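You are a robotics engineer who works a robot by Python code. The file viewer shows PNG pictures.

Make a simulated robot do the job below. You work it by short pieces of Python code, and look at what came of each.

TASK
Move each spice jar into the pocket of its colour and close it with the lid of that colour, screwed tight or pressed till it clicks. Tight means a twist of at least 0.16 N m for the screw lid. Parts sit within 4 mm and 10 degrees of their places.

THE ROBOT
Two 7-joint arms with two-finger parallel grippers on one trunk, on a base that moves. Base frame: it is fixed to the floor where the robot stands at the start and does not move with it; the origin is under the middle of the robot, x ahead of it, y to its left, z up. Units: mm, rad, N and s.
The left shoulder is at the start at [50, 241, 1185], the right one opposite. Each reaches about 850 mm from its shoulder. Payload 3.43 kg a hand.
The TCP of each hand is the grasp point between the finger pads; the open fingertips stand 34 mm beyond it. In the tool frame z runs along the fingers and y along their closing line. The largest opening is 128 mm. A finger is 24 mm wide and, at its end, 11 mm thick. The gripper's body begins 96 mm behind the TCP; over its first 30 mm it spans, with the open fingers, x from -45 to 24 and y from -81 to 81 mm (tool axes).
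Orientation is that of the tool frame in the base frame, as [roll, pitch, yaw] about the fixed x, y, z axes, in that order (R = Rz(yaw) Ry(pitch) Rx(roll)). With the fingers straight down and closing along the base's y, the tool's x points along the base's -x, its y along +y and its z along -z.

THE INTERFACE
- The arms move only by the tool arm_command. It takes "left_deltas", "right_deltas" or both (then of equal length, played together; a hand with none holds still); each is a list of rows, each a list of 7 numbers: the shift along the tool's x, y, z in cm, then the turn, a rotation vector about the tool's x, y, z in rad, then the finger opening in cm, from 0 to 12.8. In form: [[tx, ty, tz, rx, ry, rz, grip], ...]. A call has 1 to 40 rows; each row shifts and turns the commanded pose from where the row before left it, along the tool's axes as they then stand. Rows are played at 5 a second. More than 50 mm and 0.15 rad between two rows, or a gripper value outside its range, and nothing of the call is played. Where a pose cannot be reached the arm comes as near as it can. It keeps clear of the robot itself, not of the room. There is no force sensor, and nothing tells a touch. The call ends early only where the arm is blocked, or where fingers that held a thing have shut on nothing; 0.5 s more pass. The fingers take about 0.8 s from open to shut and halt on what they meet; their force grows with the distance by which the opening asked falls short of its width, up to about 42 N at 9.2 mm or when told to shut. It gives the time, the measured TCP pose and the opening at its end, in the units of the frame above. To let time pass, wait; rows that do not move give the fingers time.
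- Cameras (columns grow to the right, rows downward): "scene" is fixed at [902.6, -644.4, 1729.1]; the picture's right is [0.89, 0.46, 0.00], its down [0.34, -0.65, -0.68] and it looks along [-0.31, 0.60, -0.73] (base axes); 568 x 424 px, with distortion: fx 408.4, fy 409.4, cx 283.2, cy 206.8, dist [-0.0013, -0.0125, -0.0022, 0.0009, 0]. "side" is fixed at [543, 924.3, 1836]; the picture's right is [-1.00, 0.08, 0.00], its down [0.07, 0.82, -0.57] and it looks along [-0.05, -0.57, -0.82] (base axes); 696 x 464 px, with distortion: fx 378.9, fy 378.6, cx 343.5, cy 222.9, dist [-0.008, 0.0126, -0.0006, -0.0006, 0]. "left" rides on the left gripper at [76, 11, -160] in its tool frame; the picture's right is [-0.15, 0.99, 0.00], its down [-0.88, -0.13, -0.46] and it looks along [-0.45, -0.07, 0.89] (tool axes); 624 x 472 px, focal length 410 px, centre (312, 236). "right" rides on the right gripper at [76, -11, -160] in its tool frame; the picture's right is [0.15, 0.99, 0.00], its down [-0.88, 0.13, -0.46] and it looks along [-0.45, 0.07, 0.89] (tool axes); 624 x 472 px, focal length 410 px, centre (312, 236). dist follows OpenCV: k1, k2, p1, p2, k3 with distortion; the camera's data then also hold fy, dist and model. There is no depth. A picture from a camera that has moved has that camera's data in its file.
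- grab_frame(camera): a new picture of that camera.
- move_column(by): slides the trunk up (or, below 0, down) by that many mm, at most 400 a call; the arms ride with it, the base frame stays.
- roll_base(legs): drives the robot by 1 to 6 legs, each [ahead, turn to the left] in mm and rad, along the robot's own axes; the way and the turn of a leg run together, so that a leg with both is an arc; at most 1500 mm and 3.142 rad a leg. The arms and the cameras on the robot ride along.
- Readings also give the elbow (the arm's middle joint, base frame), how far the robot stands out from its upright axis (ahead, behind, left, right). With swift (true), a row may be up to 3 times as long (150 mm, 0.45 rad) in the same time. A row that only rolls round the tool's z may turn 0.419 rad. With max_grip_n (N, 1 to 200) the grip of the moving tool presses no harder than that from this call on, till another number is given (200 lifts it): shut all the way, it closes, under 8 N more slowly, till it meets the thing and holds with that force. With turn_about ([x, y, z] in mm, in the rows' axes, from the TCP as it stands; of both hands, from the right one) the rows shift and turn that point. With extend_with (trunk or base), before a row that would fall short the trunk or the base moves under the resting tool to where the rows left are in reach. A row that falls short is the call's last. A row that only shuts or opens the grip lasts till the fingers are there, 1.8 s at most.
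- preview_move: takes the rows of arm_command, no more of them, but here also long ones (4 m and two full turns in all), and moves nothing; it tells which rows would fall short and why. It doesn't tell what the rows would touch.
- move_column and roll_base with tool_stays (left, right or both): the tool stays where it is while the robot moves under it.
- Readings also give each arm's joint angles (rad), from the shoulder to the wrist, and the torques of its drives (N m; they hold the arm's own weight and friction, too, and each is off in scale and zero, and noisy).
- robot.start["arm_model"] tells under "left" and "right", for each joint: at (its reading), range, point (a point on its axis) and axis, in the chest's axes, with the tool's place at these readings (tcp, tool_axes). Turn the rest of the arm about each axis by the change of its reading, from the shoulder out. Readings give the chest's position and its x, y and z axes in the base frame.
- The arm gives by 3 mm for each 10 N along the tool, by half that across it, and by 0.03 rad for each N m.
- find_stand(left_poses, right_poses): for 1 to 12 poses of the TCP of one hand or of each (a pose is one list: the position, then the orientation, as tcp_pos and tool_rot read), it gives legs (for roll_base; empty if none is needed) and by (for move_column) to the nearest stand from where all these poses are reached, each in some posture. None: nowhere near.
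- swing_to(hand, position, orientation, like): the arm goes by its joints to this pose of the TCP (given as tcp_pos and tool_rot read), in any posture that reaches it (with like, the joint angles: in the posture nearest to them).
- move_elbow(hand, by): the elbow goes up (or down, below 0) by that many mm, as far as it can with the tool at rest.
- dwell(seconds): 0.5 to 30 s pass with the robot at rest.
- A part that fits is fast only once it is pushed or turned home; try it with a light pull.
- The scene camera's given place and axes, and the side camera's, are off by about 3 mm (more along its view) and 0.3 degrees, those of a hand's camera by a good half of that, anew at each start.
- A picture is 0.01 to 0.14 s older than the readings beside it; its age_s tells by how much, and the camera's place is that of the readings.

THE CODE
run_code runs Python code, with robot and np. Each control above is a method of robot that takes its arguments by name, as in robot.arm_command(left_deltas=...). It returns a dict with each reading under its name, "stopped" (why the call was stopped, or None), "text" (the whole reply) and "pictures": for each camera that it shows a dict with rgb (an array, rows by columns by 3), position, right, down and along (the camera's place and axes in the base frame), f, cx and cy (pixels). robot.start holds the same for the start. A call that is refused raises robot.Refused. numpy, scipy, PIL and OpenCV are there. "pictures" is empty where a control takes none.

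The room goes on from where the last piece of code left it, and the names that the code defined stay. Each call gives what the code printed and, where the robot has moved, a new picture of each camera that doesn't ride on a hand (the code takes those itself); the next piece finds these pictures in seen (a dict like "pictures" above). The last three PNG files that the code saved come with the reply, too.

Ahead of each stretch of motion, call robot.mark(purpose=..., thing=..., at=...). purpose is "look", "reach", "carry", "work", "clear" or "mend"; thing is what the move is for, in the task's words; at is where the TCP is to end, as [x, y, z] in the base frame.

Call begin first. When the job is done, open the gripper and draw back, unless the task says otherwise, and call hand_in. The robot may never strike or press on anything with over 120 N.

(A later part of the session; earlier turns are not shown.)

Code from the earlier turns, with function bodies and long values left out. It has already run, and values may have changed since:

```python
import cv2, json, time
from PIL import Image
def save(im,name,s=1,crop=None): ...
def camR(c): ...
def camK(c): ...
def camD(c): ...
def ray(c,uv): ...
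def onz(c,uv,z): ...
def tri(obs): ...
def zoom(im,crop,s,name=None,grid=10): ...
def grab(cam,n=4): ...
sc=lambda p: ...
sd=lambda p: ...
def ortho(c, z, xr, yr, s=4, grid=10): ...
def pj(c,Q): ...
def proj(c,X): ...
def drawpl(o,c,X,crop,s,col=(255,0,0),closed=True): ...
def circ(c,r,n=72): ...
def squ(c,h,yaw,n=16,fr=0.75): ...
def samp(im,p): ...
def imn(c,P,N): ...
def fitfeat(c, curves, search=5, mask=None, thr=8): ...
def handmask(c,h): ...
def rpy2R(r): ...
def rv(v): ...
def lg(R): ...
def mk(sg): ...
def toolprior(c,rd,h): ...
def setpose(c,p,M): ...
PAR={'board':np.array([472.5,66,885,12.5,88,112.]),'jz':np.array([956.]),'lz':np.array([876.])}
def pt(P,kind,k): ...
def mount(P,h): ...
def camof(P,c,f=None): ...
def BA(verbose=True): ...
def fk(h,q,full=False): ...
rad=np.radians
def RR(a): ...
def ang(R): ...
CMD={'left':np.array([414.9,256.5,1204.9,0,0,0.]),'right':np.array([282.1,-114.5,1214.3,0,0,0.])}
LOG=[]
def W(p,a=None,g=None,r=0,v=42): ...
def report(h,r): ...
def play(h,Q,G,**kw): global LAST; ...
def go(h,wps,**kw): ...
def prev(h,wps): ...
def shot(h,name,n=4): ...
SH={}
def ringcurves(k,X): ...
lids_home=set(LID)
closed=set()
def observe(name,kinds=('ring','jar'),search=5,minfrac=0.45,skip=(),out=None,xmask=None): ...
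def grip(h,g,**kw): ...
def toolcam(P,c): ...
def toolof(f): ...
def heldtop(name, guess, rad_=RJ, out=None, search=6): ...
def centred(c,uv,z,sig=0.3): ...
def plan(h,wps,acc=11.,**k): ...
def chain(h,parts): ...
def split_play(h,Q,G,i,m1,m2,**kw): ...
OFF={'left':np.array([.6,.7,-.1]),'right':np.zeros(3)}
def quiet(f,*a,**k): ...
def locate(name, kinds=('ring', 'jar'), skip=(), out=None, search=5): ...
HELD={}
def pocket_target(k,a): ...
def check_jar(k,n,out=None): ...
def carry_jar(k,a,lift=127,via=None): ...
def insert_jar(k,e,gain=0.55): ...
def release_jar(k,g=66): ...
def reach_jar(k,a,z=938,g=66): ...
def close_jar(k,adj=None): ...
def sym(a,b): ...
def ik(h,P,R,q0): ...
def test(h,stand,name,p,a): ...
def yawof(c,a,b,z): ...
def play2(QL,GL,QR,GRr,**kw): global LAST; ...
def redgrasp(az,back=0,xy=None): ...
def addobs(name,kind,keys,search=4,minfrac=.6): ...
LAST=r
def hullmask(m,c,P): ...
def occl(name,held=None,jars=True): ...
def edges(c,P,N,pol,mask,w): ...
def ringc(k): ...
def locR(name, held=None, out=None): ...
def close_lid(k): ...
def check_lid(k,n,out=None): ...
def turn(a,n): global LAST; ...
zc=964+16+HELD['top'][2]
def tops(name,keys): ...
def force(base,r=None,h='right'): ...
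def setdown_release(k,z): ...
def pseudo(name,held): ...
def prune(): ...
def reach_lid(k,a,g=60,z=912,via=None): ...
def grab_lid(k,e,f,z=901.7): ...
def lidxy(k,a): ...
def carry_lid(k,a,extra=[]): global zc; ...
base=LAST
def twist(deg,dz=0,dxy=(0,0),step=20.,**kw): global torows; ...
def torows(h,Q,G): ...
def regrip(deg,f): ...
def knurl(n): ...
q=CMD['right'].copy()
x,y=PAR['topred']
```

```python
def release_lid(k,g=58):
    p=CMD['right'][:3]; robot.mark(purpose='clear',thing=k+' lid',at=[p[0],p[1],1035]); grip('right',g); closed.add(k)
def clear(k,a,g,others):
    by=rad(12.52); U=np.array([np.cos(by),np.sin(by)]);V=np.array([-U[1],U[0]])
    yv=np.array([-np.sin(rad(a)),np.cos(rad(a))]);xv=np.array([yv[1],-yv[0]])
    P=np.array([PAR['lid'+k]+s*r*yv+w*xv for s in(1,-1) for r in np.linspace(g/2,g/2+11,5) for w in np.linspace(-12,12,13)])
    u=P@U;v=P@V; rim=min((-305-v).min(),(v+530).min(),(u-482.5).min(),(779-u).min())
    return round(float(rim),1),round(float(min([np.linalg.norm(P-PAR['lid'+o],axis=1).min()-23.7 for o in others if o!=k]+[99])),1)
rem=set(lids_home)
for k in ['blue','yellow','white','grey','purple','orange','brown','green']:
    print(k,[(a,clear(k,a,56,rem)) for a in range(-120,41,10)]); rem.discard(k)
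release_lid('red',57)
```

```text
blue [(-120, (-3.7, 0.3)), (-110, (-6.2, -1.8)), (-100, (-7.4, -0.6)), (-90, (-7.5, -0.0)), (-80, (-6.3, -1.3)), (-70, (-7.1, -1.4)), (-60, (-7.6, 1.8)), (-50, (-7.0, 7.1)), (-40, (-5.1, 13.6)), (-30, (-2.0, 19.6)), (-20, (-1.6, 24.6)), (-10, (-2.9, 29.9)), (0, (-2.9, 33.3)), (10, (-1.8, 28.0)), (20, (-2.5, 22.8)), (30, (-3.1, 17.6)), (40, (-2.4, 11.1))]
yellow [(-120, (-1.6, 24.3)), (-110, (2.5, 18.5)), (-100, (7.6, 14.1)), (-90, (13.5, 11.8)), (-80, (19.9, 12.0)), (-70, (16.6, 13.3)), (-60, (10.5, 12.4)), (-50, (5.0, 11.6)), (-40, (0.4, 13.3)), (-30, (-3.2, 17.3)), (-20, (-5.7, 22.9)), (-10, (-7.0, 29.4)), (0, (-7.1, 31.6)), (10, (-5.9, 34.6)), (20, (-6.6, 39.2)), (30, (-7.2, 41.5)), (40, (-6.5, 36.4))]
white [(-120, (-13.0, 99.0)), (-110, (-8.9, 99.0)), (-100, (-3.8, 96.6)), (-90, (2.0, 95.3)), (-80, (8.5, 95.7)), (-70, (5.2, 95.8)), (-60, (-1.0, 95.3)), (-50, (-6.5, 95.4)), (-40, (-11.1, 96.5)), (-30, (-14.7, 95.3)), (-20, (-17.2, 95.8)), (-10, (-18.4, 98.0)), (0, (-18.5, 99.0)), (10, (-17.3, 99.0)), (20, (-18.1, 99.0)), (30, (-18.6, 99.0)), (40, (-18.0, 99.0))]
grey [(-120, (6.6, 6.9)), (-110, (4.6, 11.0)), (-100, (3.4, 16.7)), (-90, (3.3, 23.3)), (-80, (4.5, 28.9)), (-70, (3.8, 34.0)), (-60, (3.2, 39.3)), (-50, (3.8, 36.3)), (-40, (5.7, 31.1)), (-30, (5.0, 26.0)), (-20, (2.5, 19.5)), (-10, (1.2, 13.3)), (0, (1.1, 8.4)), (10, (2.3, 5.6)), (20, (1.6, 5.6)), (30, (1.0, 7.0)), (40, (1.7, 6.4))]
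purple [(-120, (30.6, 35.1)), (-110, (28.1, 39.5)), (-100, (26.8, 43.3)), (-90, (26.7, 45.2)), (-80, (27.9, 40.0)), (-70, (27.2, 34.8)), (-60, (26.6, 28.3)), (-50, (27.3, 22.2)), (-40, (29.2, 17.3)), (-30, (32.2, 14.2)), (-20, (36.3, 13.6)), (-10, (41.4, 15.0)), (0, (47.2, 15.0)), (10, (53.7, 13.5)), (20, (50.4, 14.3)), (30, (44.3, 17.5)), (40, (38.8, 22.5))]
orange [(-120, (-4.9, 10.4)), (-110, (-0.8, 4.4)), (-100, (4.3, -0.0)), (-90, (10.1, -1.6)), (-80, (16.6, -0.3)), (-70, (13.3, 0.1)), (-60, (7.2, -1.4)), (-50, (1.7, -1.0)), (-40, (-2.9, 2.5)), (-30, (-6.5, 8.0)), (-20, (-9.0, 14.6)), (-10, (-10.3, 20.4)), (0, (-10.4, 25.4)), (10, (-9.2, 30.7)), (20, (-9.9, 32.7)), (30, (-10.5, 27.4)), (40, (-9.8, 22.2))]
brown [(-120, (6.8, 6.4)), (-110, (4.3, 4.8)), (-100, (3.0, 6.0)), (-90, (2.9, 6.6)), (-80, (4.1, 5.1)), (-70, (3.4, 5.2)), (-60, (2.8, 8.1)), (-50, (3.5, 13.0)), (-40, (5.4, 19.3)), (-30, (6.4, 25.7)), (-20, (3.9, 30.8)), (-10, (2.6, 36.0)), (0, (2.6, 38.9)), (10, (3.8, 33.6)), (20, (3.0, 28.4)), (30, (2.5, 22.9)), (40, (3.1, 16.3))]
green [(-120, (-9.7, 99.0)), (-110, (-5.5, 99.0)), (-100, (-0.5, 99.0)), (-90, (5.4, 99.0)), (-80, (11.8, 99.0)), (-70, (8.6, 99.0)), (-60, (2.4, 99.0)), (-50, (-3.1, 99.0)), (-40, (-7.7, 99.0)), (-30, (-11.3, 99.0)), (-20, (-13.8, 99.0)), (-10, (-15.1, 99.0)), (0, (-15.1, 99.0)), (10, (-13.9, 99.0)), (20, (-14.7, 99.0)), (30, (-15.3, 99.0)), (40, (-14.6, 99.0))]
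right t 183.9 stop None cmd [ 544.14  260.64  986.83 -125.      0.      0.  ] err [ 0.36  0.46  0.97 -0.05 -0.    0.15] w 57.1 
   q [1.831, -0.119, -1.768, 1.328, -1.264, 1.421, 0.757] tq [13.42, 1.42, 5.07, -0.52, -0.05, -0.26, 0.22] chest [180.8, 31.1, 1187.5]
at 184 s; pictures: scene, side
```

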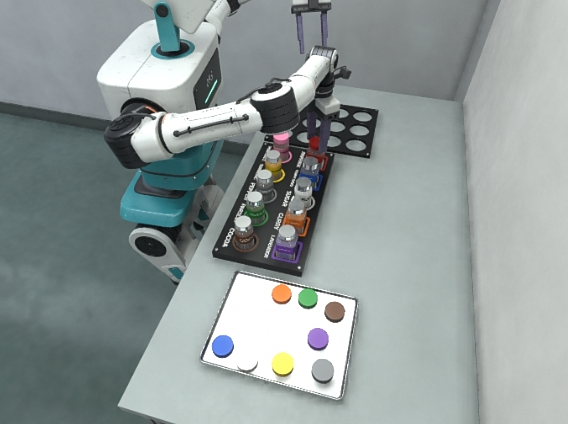

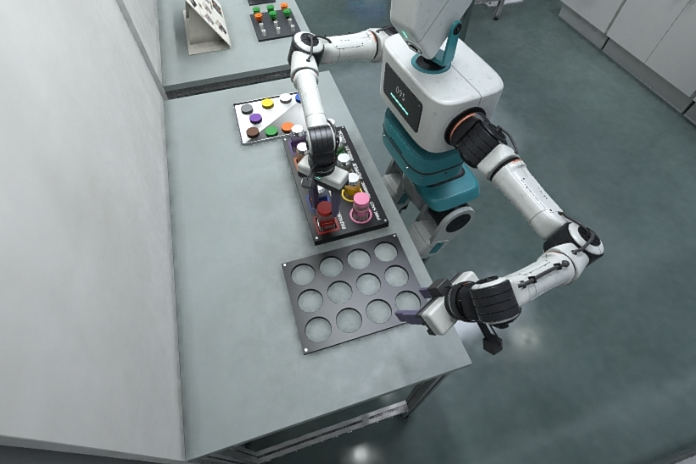

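```python
e=reach_lid('blue',-24,g=57,z=919)
c=camof(PAR,SH['blueL_a'],'blueL_a'); x,y=PAR['lidblue']
ims=[]
for n in('blueL_a','tray0','pinkL_a'):
    o=ortho(camof(PAR,SH[n],n),870,(x-50,x+50),(y-55,y+45),6)
    for s in(1,-1):
        yv=RR([-24,0,0])[:2,1];xv=RR([-24,0,0])[:2,0]
        P=np.array([np.array([x,y])+s*r*yv+w*xv for r,w in[(27,-12),(27,12),(38,12),(38,-12)]])
        cv2.polylines(o,[np.c_[(y+45-P[:,1])*6,(x+50-P[:,0])*6].astype(np.int32)],True,(255,0,0))
    ims.append(o)
Image.fromarray(np.hstack(ims)).save('b.png')
```

```text
24 rows: every row is in reach
right t 189.1 stop None cmd [ 610.13 -368.77  919.    -24.      0.      0.  ] err [ 1.37  0.07  0.5  -0.21 -0.06 -0.09] w 57.1 
   q [1.82, 1.857, -1.864, 2.012, -1.66, 1.555, -2.234] tq [2.29, -2.49, 5.46, 2.23, -0.09, -0.25, 0.23] chest [181.4, 30.1, 1185.4]
loc blueL_a 147 pts med 0.26 d [-0.16 -0.29 -0.16  0.11  0.21 -0.13] tool [ 611.21 -369.23  919.29] [-24.26  -0.07  -0.14] vs cmd [ 1.08 -0.46  0.29]
held blueL_a [ 1.16  0.1  39.57] uv [311.44 189.36] dr [-0.12] frac 0.99 rms 0.24 world [ 610.11 -368.73  879.72]
   tcp - lid [ 1.1  -0.5  39.57]
at 189 s; pictures: scene, side, a.png, b.png
```

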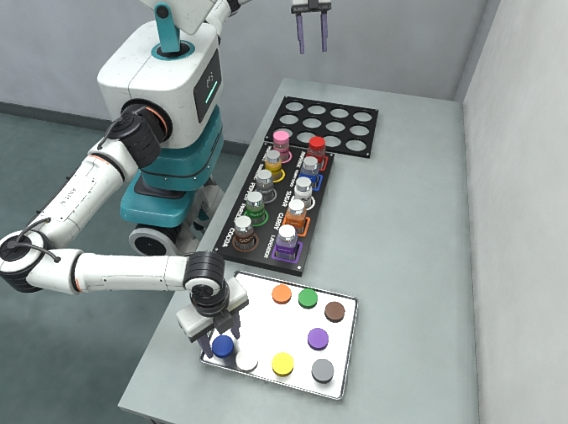

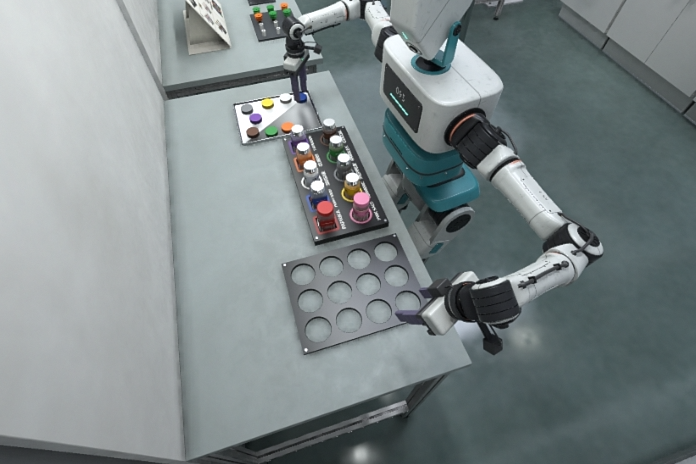

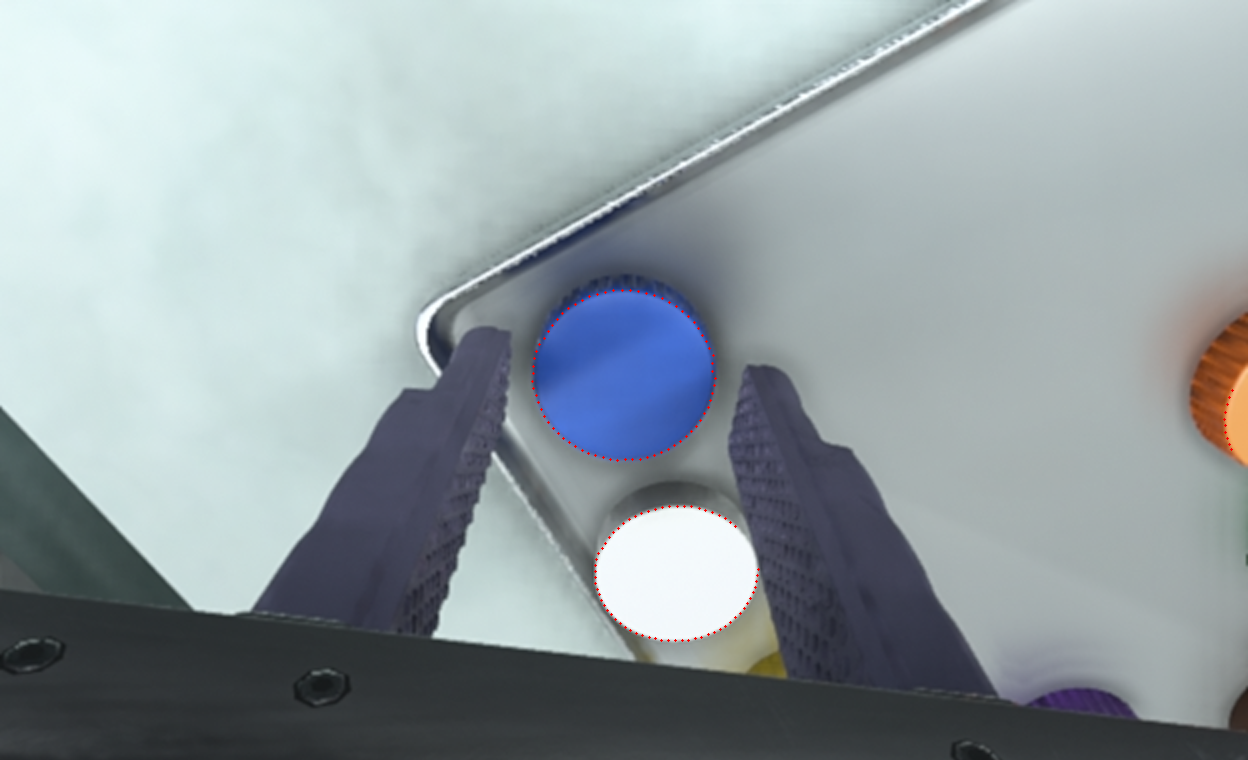

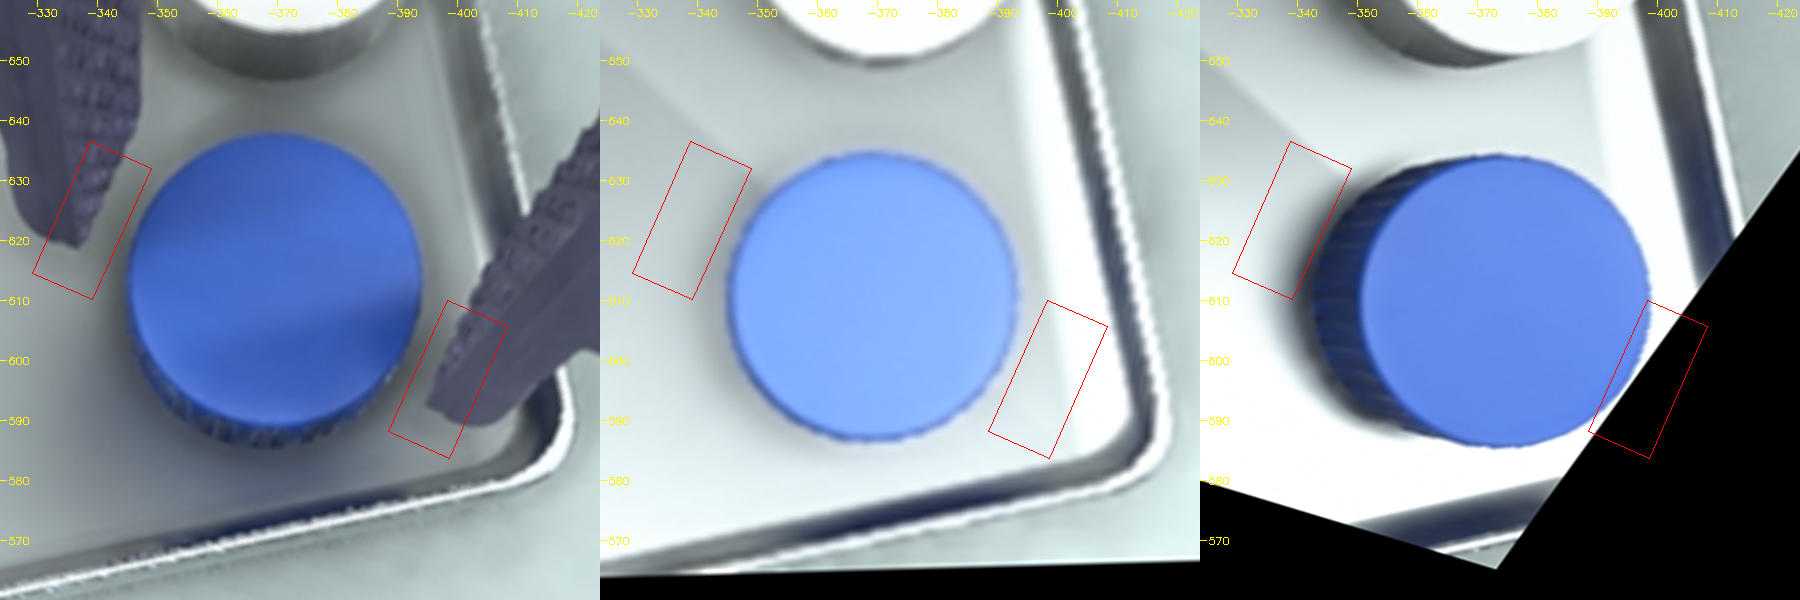

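```python
grab_lid('blue',e,17,z=903)
e=carry_lid('blue',80)
def seat_lid(k,e,depth,gain=.65):
    global base
    assert np.hypot(*e[:2])<2.3, 'off centre'
    base=LAST; p=CMD['right'][:3]-gain*np.r_[e[:2],0]
    go('right',[W([p[0],p[1],p[2]-3],v=5),W([p[0],p[1],zc-depth],v=4.5)]); F=force(base); e=check_lid(k,k+'L_1'); return e,F
e,F=seat_lid('blue',e,12.5)
```

```text
right t 191.2 stop None cmd [ 609.25 -368.37  902.8   -24.      0.      0.  ] err [ 0.85  1.37 -0.7   0.3  -0.06 -0.21] w 45.9 
   q [1.791, 1.85, -1.899, 2.012, -1.677, 1.494, -2.232] tq [2.83, -2.63, 5.44, 2.09, -0.05, -0.2, 0.19] chest [181.4, 30.1, 1185.4]
loc blueL_g 44 pts med 0.13 d [ 1.21 -0.14 -0.58  0.03  0.03  0.01] tool [ 611.24 -366.6   901.31] [-23.74  -0.06  -0.19] vs cmd [ 1.99  1.77 -1.48]
held blueL_g [-0.29 -0.08 21.59] uv [310.54 205.4 ] dr [-0.32] frac 0.89 rms 0.23 world [ 611.42 -366.84  879.72]
25 rows: every row is in reach
right t 196.1 stop None cmd [ 562.63  174.59 1009.43   80.      0.      0.  ] err [ 1.27 -0.39  0.47 -0.15  0.11  0.03] w 45.8 
   q [1.763, 0.187, -1.606, 1.641, -1.382, 1.557, -2.765] tq [12.46, 0.12, 5.57, 0.4, -0.11, -0.27, 0.2] chest [181.5, 30.9, 1187.9]
loc blueL_h 256 pts med 0.1 d [ 0.01  0.27  1.05 -0.09 -0.08  1.49] tool [ 563.89  174.81 1010.27] [79.71  0.1   0.04] vs cmd [1.26 0.22 0.83]
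held blueL_h [-0.4  -0.08 21.59] uv [310.51 205.61] dr [-0.25] frac 0.79 rms 0.3 world [564.03 175.23 988.68]
   lid uv moved [-0.04  0.2 ]  lid rim - jar top [1.25 0.29 8.84]
   top yellow [ 0.03 -0.01] [0.12] 0.96
right t 197.4 stop None cmd [561.81 174.4  988.93  80.     0.     0.  ] err [ 0.59  0.4   3.47 -0.15  0.34 -0.09] w 45.8 
   q [1.733, 0.185, -1.627, 1.653, -1.415, 1.527, -2.756] tq [10.82, -0.58, 3.94, 0.39, -0.16, -0.44, 0.22] chest [181.1, 30.6, 1188.1]
   force on thing (chest axes) [ 0.34  0.66 -5.41]
loc blueL_1 255 pts med 0.1 d [ 0.66  0.44 -0.17  0.05 -0.04  0.55] tool [562.73 175.34 992.25] [79.74  0.33 -0.04] vs cmd [0.91 0.94 3.32]
held blueL_1 [-0.37 -0.07 21.59] uv [310.54 205.55] dr [-0.34] frac 0.76 rms 0.24 world [562.89 175.81 970.66]
   lid uv moved [-0.    0.15]  lid rim - jar top [ 0.17  0.96 -9.18]
at 197 s; pictures: scene, side, b.png, a.png
```

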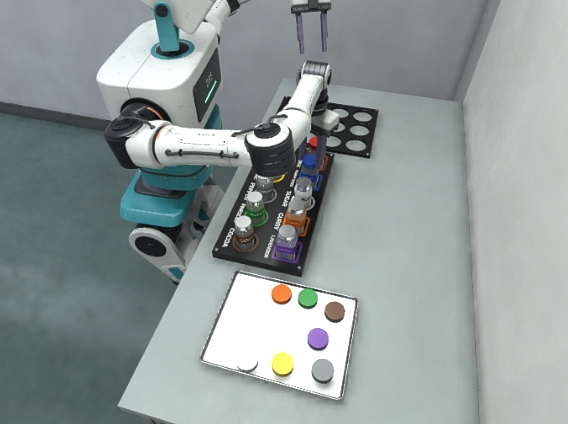

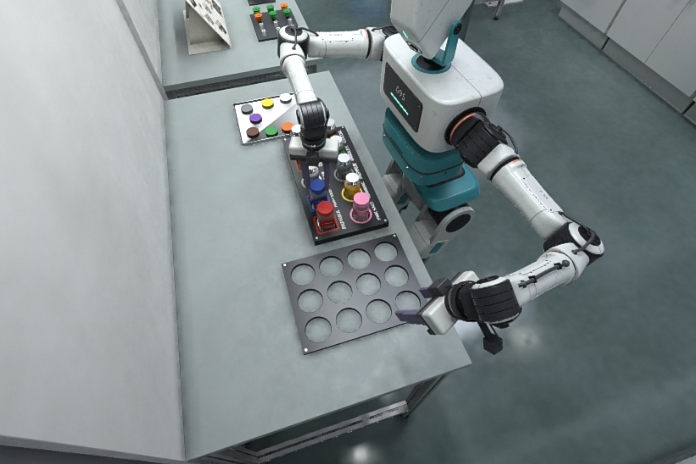

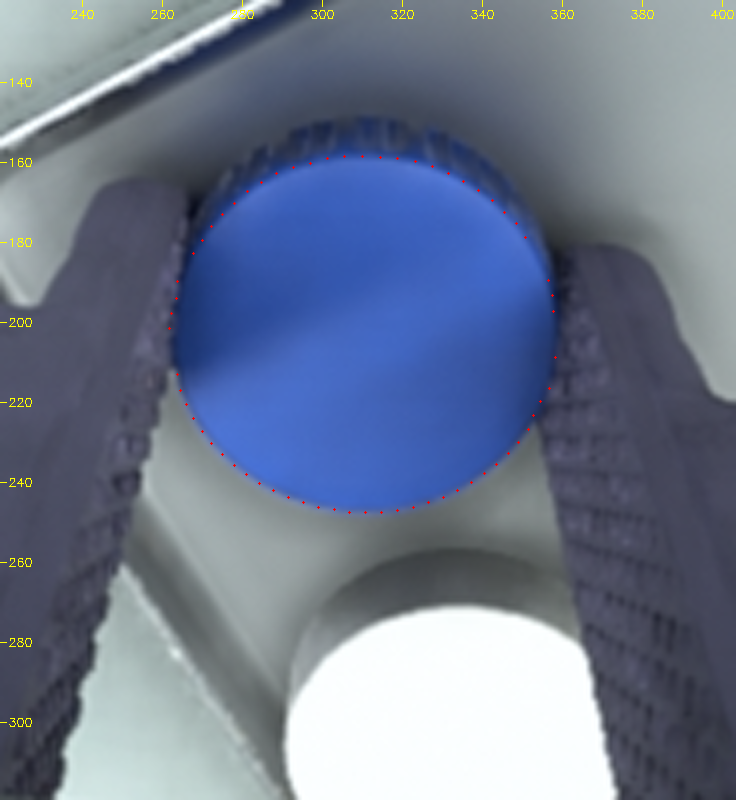

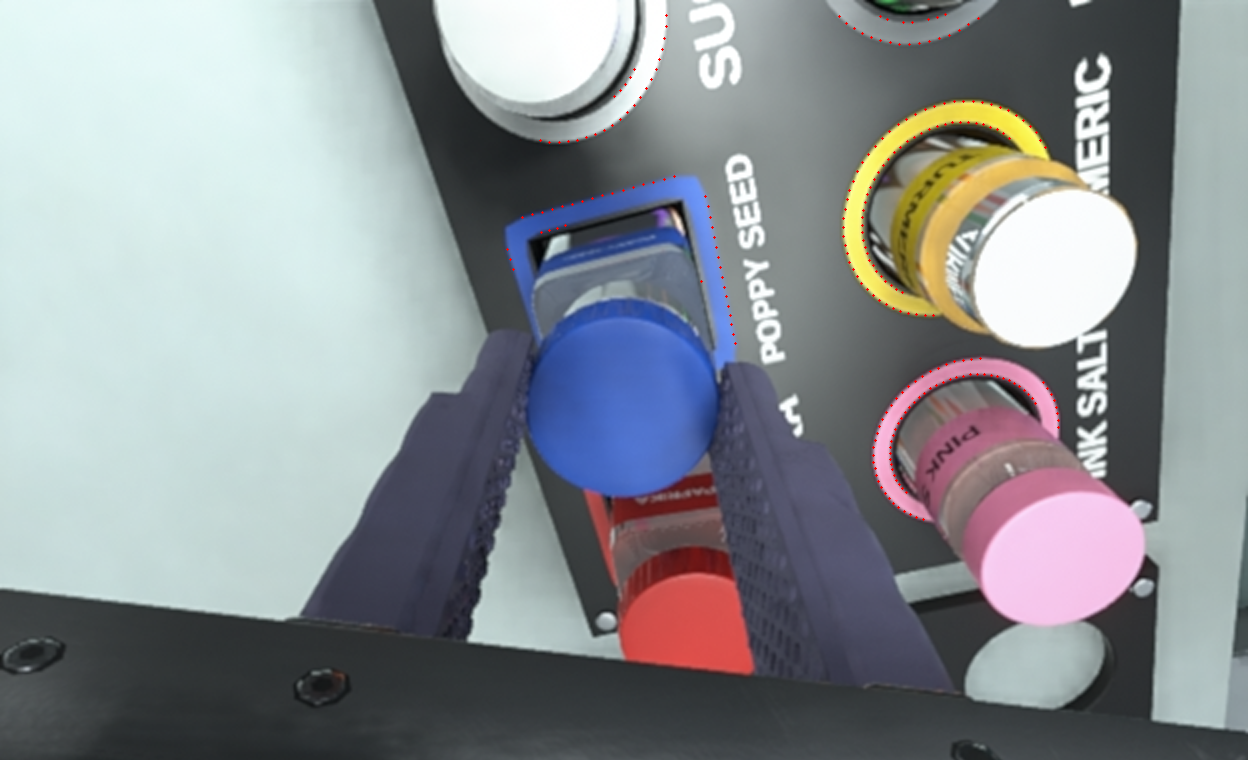

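```python
def screw(k,first=240,back=140,second=125):
    robot.mark(purpose='work',thing=k+' lid',at=[*PAR['top'+k],zc-14])
    t=twist(first); e=check_lid(k,k+'L_t1'); print('>>>',first,round(t,2)); tot=first
    if t<0.3:
        regrip(back,18); t=twist(second,0.6); tot+=second; e=check_lid(k,k+'L_t2','a.png'); print('>>>',tot,round(t,2))
        while t<0.3 and tot<470:
            t=twist(20,step=12); tot+=20; e=quiet(check_lid,k,k+'L_t%d'%tot,'a.png'); print('>>>',tot,round(t,2),e)
    return t
t=screw('blue')
```

```text
right t 200.2 stop None cmd [ 561.81  174.4   988.93 -160.      0.      0.  ] err [ 1.09  0.7   0.57  0.23 -0.29  0.03] w 45.8 
   q [2.0, 0.129, -1.932, 1.656, -1.154, 1.258, 1.347] tq [11.35, 0.35, 4.36, 0.2, 0.67, -0.06, 0.26] chest [181.6, 30.9, 1187.9]
loc blueL_t1 421 pts med 0.17 d [ 0.53 -0.42  0.61 -0.09 -0.71 -0.03] tool [562.95 174.57 990.65] [-159.74   -0.21   -0.04] vs cmd [1.13 0.17 1.71]
held blueL_t1 [-0.05 -0.02 21.59] uv [310.72 204.96] dr [-0.08] frac 0.79 rms 0.23 world [562.96 174.61 969.05]
   lid uv moved [ 0.18 -0.44]  lid rim - jar top [  0.02  -0.25 -10.79]
>>> 240 0.07
right t 204.0 stop None cmd [561.81 174.4  988.93 -20.     0.     0.  ] err [ 2.09  1.4   0.57  0.08 -0.    0.21] w 46.4 
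   q [1.822, 0.178, -1.735, 1.656, -1.333, 1.431, -1.033] tq [12.49, 0.38, 5.56, -0.18, -0.02, -0.13, 0.17] chest [181.5, 30.9, 1188.4]
right t 206.1 stop None cmd [ 561.81  174.4   988.33 -145.      0.      0.  ] err [ 1.39 -0.5  -0.33  0.12 -0.63  0.03] w 46.4 
   q [1.979, 0.14, -1.911, 1.663, -1.185, 1.271, 1.1] tq [10.51, 1.17, 3.41, 1.05, 0.76, 0.14, 0.5] chest [181.6, 31.0, 1187.7]
loc blueL_t2 364 pts med 0.16 d [ 0.    0.49  0.54  1.59 -0.16 -1.79] tool [563.36 174.54 989.04] [-144.7    -0.6    -0.08] vs cmd [1.54 0.14 0.71]
held blueL_t2 [-1.27 -0.04 21.58] uv [310.32 207.29] dr [-0.46] frac 0.93 rms 0.24 world [562.46 173.99 967.44]
   lid uv moved [-0.22  1.89]  lid rim - jar top [  0.62  -0.16 -12.39]
>>> 365 0.31
at 206 s; pictures: scene, side, a.png
```

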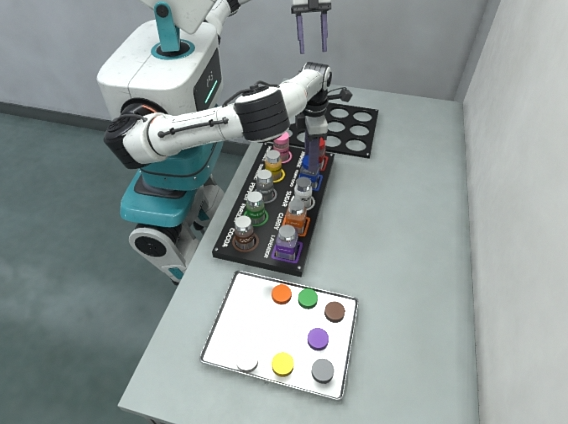

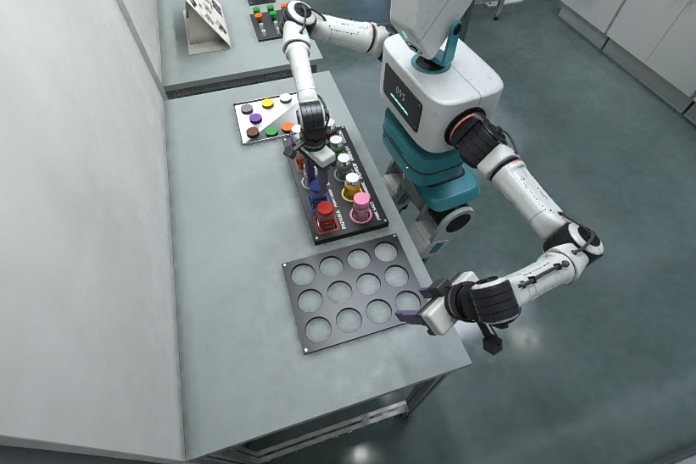

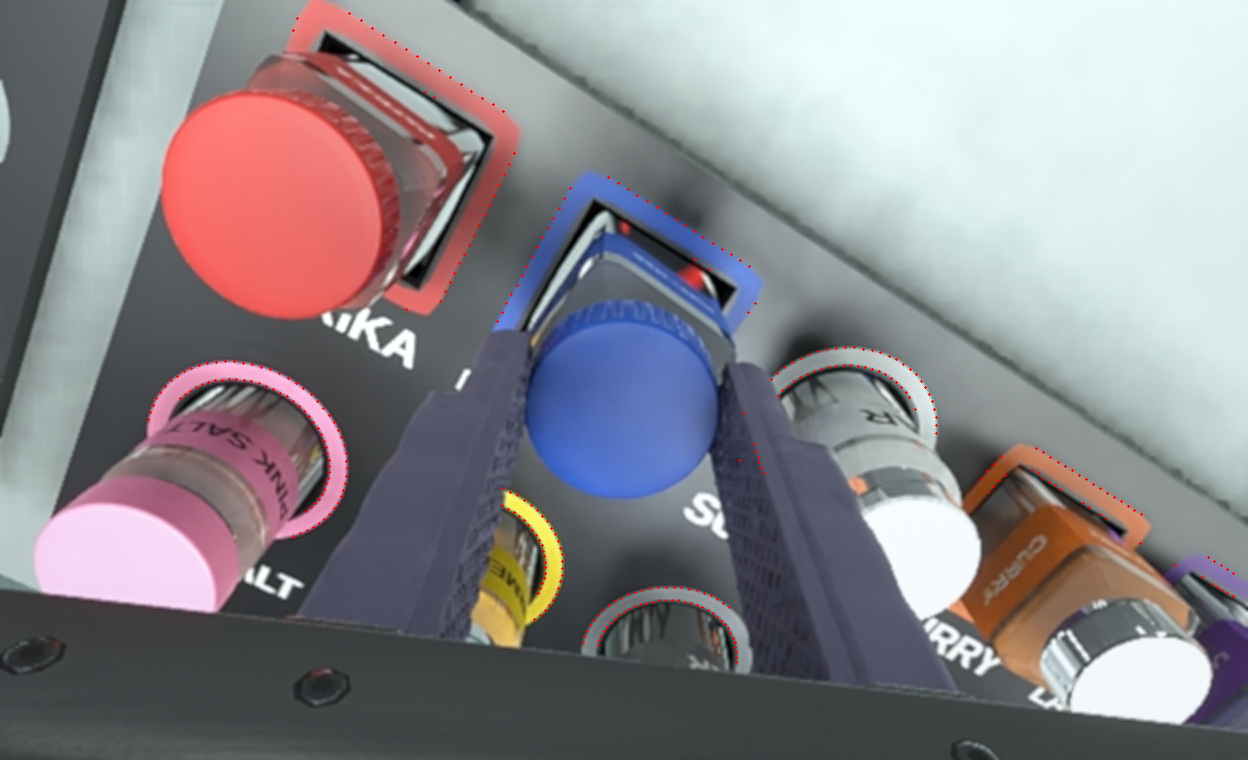

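```python
t=twist(12,step=7); e=check_lid('blue','blueL_t3'); print(t); assert t>0.28
release_lid('blue',58)
OFF['right']=np.array([.7,.2,0])
e=reach_lid('yellow',-76,g=58,z=919)
grab_lid('yellow',e,200)
e=carry_lid('yellow',-40)
```

```text
right t 206.8 stop None cmd [ 561.81  174.4   988.33 -157.      0.      0.  ] err [-0.31  0.4  -1.43  0.49 -0.    0.15] w 46.4 
   q [1.993, 0.129, -1.93, 1.655, -1.161, 1.26, 1.293] tq [11.05, 0.64, 4.72, -0.74, 0.35, -0.44, 0.44] chest [181.4, 30.7, 1187.7]
loc blueL_t3 323 pts med 0.17 d [ 1.28  0.3   0.46  1.1   0.14 -4.08] tool [562.95 174.62 987.93] [-156.28   -0.07    0.02] vs cmd [ 1.13  0.22 -0.41]
held blueL_t3 [ 0.51  0.06 21.59] uv [311.06 203.9 ] dr [-0.34] frac 0.75 rms 0.19 world [563.47 174.78 966.33]
   lid uv moved [ 0.51 -1.5 ]  lid rim - jar top [ -0.05  -0.28 -13.51]
0.25
Traceback (most recent call last):
  File "code56", line 2, in <module>
    t=twist(12,step=7); e=check_lid('blue','blueL_t3'); print(t); assert t>0.28
                                                                         ^^^^^^
AssertionError
at 207 s; pictures: scene, side
```

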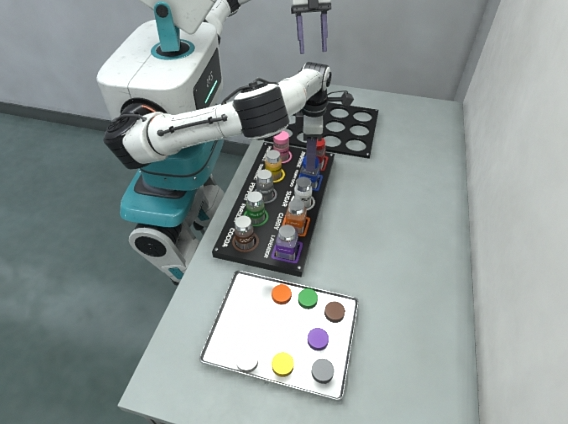

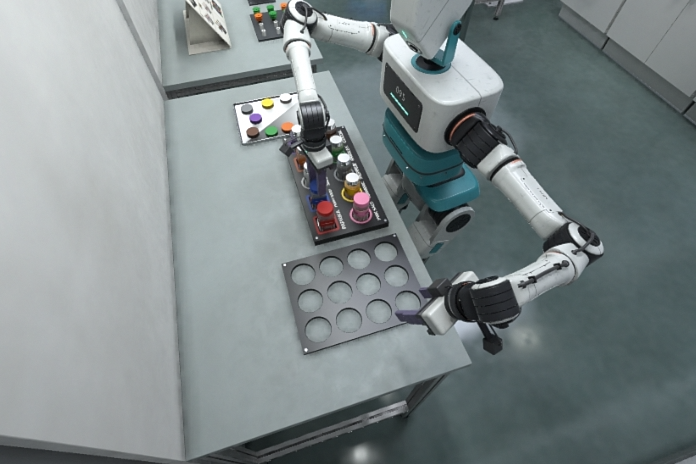

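```python
def final_twist(f):
    q=CMD['right'].copy(); play('right',[q,q,q+[0,0,0,-6,0,0],q+[0,0,0,-12,0,0]],[0]*4,max_grip_n=f); t=LAST['right_joint torques'][6]-.19; print('>>> final',round(t,2)); return t
t=final_twist(22); e=check_lid('blue','blueL_t4')
Image.fromarray(np.vstack([knurl(n) for n in['blueL_t2','blueL_t3','blueL_t4']])).save('c.png')
assert t>0.3
release_lid('blue',58)
OFF['right']=np.array([.7,.2,0])
e=reach_lid('yellow',-76,g=58,z=919)
grab_lid('yellow',e,200)
e=carry_lid('yellow',-40)
```

```text
right t 208.4 stop None cmd [ 561.81  174.4   988.33 -169.      0.      0.  ] err [-0.11 -0.7  -1.23  1.09  0.06  0.09] w 46.0 
   q [2.009, 0.12, -1.95, 1.655, -1.14, 1.244, 1.485] tq [12.42, 2.75, 4.76, -2.27, -0.3, -0.38, 0.67] chest [181.4, 30.8, 1187.7]
>>> final 0.48
loc blueL_t4 446 pts med 0.19 d [ 0.05  0.68  0.54  0.21 -0.17  0.37] tool [561.92 174.66 987.59] [-167.98    0.06    0.07] vs cmd [ 0.1   0.26 -0.75]
held blueL_t4 [ 1.98  0.13 21.59] uv [311.64 201.11] dr [0.2] frac 0.72 rms 0.31 world [563.86 174.92 966.  ]
   lid uv moved [ 1.1  -4.29]  lid rim - jar top [ -1.17  -0.24 -13.85]
right t 209.8 stop None cmd [ 561.81  174.4   988.33 -169.      0.      0.  ] err [-0.11 -0.7  -1.23  0.06  0.06  0.09] w 58.1 
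   q [2.011, 0.12, -1.951, 1.656, -1.138, 1.243, 1.503] tq [12.84, 2.13, 4.97, -0.79, -0.13, -0.27, 0.21] chest [181.5, 30.9, 1187.7]
22 rows: every row is in reach
right t 214.6 stop None cmd [ 743.04 -343.52  919.    -76.      0.      0.  ] err [ 2.76  2.12 -1.2   0.16 -0.17 -0.32] w 58.1 
   q [1.944, 1.381, -2.117, 1.51, -1.487, 1.4, -1.396] tq [7.81, -4.45, 5.97, 0.87, -0.07, -0.22, 0.21] chest [181.6, 31.0, 1187.5]
loc yellowL_a 226 pts med 0.26 d [-0.52 -0.7   0.18 -0.2  -0.17 -1.19] tool [ 745.81 -342.25  918.12] [-75.77  -0.13  -0.24] vs cmd [ 2.77  1.26 -0.88]
held yellowL_a [-0.6  -2.23 38.4 ] uv [306.46 192.71] dr [-0.12] frac 1.0 rms 0.21 world [ 743.62 -343.33  879.72]
   tcp - lid [ 2.19  1.08 38.4 ]
right t 216.6 stop None cmd [ 741.29 -344.38  902.32  -76.      0.      0.  ] err [ 1.11 -0.32 -0.72 -0.01 -0.06 -0.15] w 45.4 
   q [1.909, 1.386, -2.124, 1.513, -1.494, 1.358, -1.398] tq [8.07, -3.85, 5.54, 0.97, -0.04, -0.19, 0.18] chest [181.5, 30.9, 1187.6]
loc yellowL_g 166 pts med 0.23 d [ 0.1  -0.14  0.76 -5.34  0.06 -2.91] tool [ 742.35 -345.01  902.4 ] [-75.76  -0.14   0.11] vs cmd [ 1.06 -0.63  0.09]
held yellowL_g [ 1.2   0.08 22.69] uv [311.31 201.71] dr [-0.1] frac 0.86 rms 0.18 world [ 742.16 -343.76  879.72]
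25 rows: every row is in reach
right t 221.5 stop None cmd [ 454.87  150.32 1010.53  -40.      0.      0.  ] err [ 0.33 -1.52  1.27 -0.26 -0.    0.03] w 45.4 
   q [2.044, 0.127, -1.759, 1.972, -1.175, 1.29, -0.379] tq [9.81, 1.54, 4.61, -1.15, -0.16, -0.32, 0.14] chest [181.0, 30.5, 1186.9]
loc yellowL_h 386 pts med 0.14 d [-0.84  0.24  1.48 -0.6   0.02  0.12] tool [ 454.32  150.24 1013.19] [-40.2    0.     0.11] vs cmd [-0.55 -0.08  2.66]
held yellowL_h [ 0.99  0.14 22.69] uv [311.37 202.13] dr [0.03] frac 0.74 rms 0.26 world [453.67 151.02 990.5 ]
   lid uv moved [0.06 0.42]  lid rim - jar top [-1.2  -0.22 10.66]
at 222 s; pictures: scene, side, c.png, b.png, a.png
```

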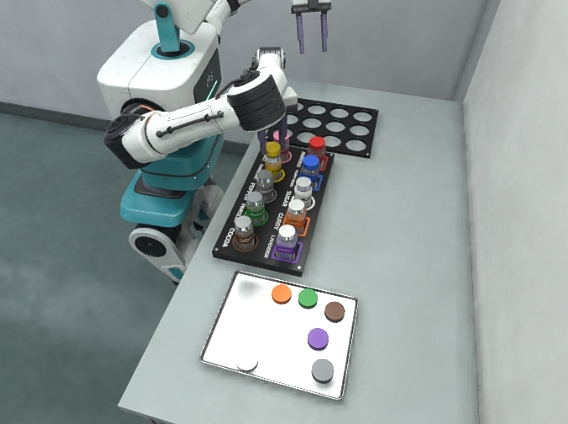

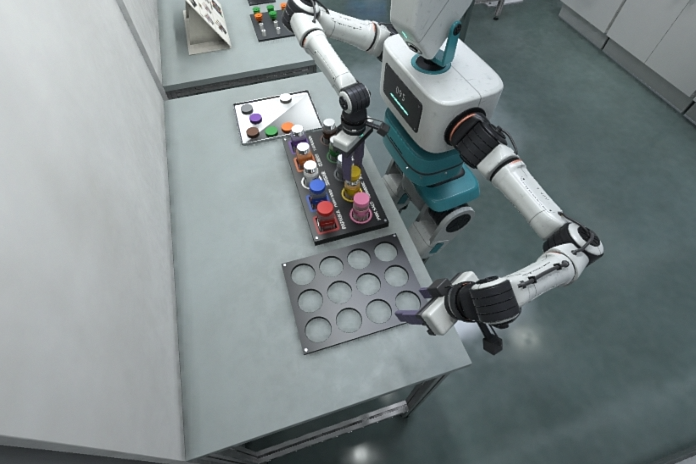

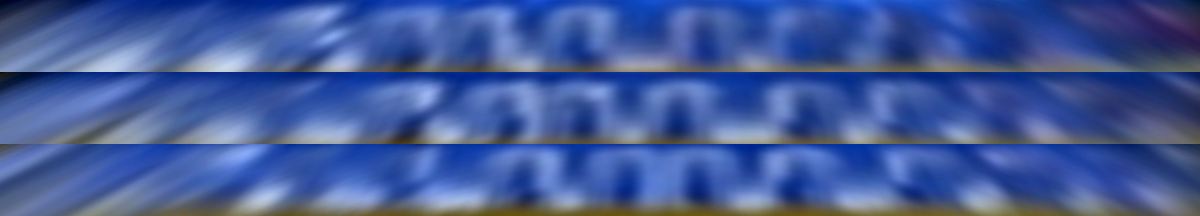

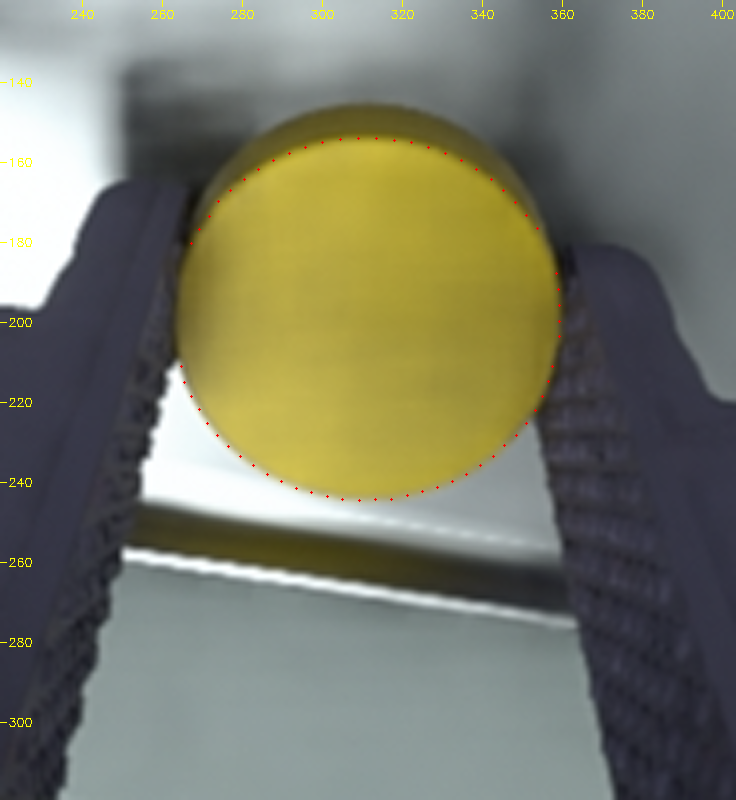

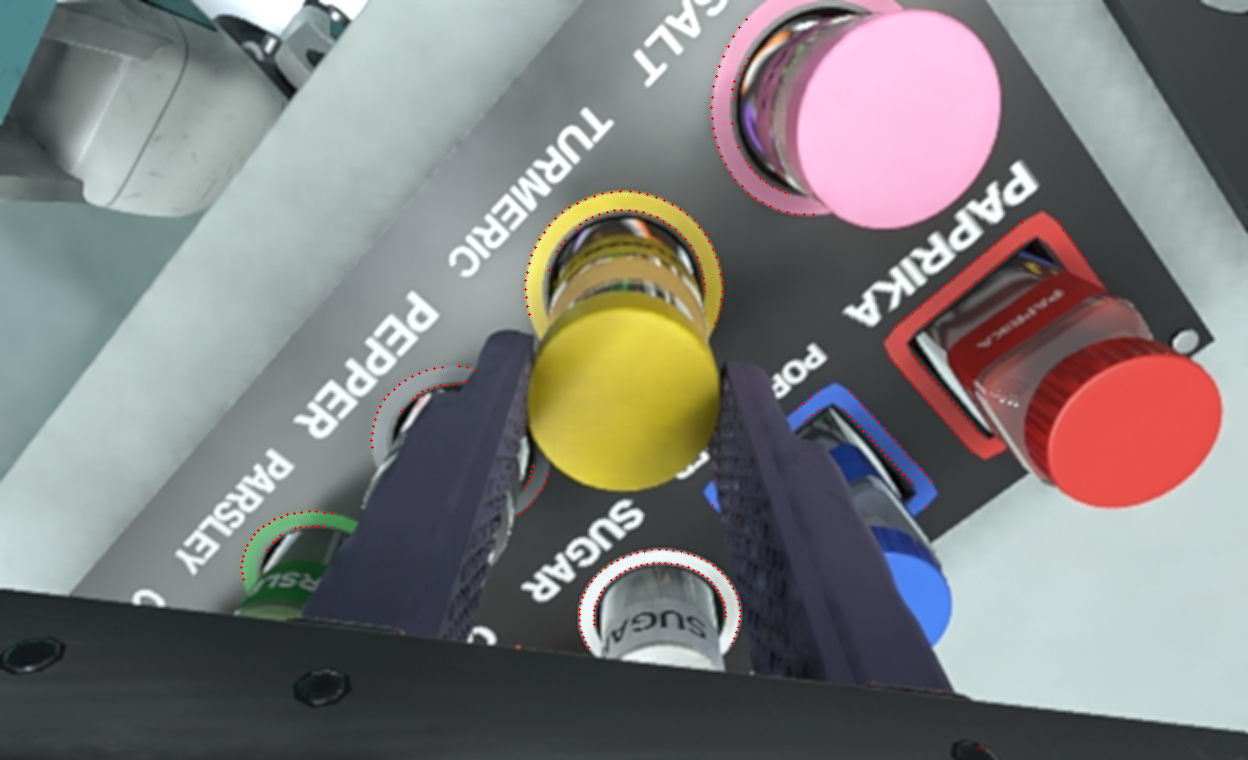

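```python
def vshift(a,b,box):
    x0,y0,x1,y1=box; A=SH[a]['rgb'].astype(np.float32);B=SH[b]['rgb'].astype(np.float32); yy,xx=np.mgrid[y0:y1,x0:x1]; P=np.stack([xx,yy],-1).astype(float); T=samp(A,P); T=T-T.mean((0,1)); best=[]
    for dy in np.arange(-6,3,.25):
        for dx in np.arange(-2,2.1,.5):
            S=samp(B,P+[dx,dy]); S=S-S.mean((0,1)); best.append(((S*T).sum()/np.sqrt((S*S).sum()*(T*T).sum()),dx,dy))
    return np.array(max(best))
def snap(k,e):
    e,F=seat_lid(k,e,8.5); assert e[2]<-4.5,'not over the neck'
    p=CMD['right'][:3].copy(); robot.mark(purpose='work',thing=k+' lid',at=[p[0],p[1],zc-14])
    go('right',[W([p[0],p[1],zc-27],v=5)]); force(base); e1=check_lid(k,k+'L_p')
    go('right',[W([p[0],p[1],zc-7.5],v=8)]); force(base); e2=check_lid(k,k+'L_pull')
    v=int(round(HELD['uv'][1]-207)); s=vshift(k+'L_p',k+'L_pull',(288,125+v,334,146+v)); s0=vshift(k+'L_p',k+'L_1',(288,125+v,334,146+v))
    print('>>> pressed',e1[2],'pulled',e2[2],'label shift on pull',s,'(before press:',s0,')')
    cr=(245,90,375,200); Image.fromarray(np.hstack([zoom(SH[k+n]['rgb'],cr,4.5,grid=20) for n in('L_1','L_p','L_pull')])).save('c.png')
    return e1[2]<-12 and e2[2]-e1[2]>3.5 and abs(s[2])<1
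ok=snap('yellow',e); print(ok)
```

```text
right t 222.6 stop None cmd [455.64 150.47 994.03 -40.     0.     0.  ] err [ 0.16  0.23  0.67 -0.14  0.11  0.09] w 45.4 
   q [2.012, 0.115, -1.794, 1.976, -1.218, 1.26, -0.37] tq [10.37, 1.97, 4.94, -0.5, -0.25, -0.39, 0.23] chest [180.9, 30.5, 1186.9]
   force on thing (chest axes) [-0.06  0.13  0.66]
loc yellowL_1 373 pts med 0.13 d [ 0.04  0.32  0.05 -0.38  0.1   0.14] tool [456.22 151.56 994.26] [-40.18   0.06   0.09] vs cmd [0.58 1.1  0.23]
held yellowL_1 [ 0.99  0.14 22.69] uv [311.37 202.14] dr [0.05] frac 0.74 rms 0.29 world [455.6  152.32 971.57]
   lid uv moved [0.06 0.42]  lid rim - jar top [ 0.73  1.06 -8.27]
right t 223.6 stop None cmd [455.64 150.47 975.53 -40.     0.     0.  ] err [ 0.56  1.03 12.37 -0.2   0.17  0.21] w 45.4 
   q [2.0, 0.112, -1.805, 1.976, -1.234, 1.251, -0.365] tq [2.29, -2.6, -2.83, 1.01, -0.99, -1.54, 0.18] chest [179.9, 29.4, 1187.2]
   force on thing (chest axes) [  2.12   5.06 -32.95]
loc yellowL_p 351 pts med 0.15 d [-0.79 -0.68  0.45 -0.34  0.04  0.24] tool [455.5  151.03 988.81] [-40.2    0.06   0.23] vs cmd [-0.15  0.56 13.28]
held yellowL_p [ 0.98  0.12 22.69] uv [311.34 202.14] dr [0.05] frac 0.78 rms 0.27 world [454.9  151.81 966.12]
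   lid uv moved [0.03 0.43]  lid rim - jar top [  0.07   0.6  -13.72]
right t 224.7 stop None cmd [455.64 150.47 995.03 -40.     0.     0.  ] err [-1.04  0.33 -0.63 -0.2   0.17  0.15] w 45.4 
   q [2.019, 0.115, -1.803, 1.983, -1.216, 1.248, -0.365] tq [10.43, 1.8, 5.17, -0.64, -0.13, -0.31, 0.2] chest [180.5, 30.3, 1186.8]
   force on thing (chest axes) [-0.41 -0.17  1.76]
loc yellowL_pull 377 pts med 0.14 d [ 0.19 -0.65  0.67 -1.78  0.08  0.4 ] tool [455.   150.47 993.99] [-40.21   0.09   0.23] vs cmd [-0.65  0.   -1.03]
held yellowL_pull [ 0.97  0.23 22.69] uv [311.55 202.19] dr [0.08] frac 0.69 rms 0.25 world [454.48 151.32 971.31]
   lid uv moved [0.24 0.48]  lid rim - jar top [-0.42  0.03 -8.54]
>>> pressed -13.71719004448812 pulled -8.535606877196074 label shift on pull [ 0.95  0.5  -0.25] (before press: [ 0.96 -1.   -2.25] )
True
at 225 s; pictures: scene, side, c.png
```

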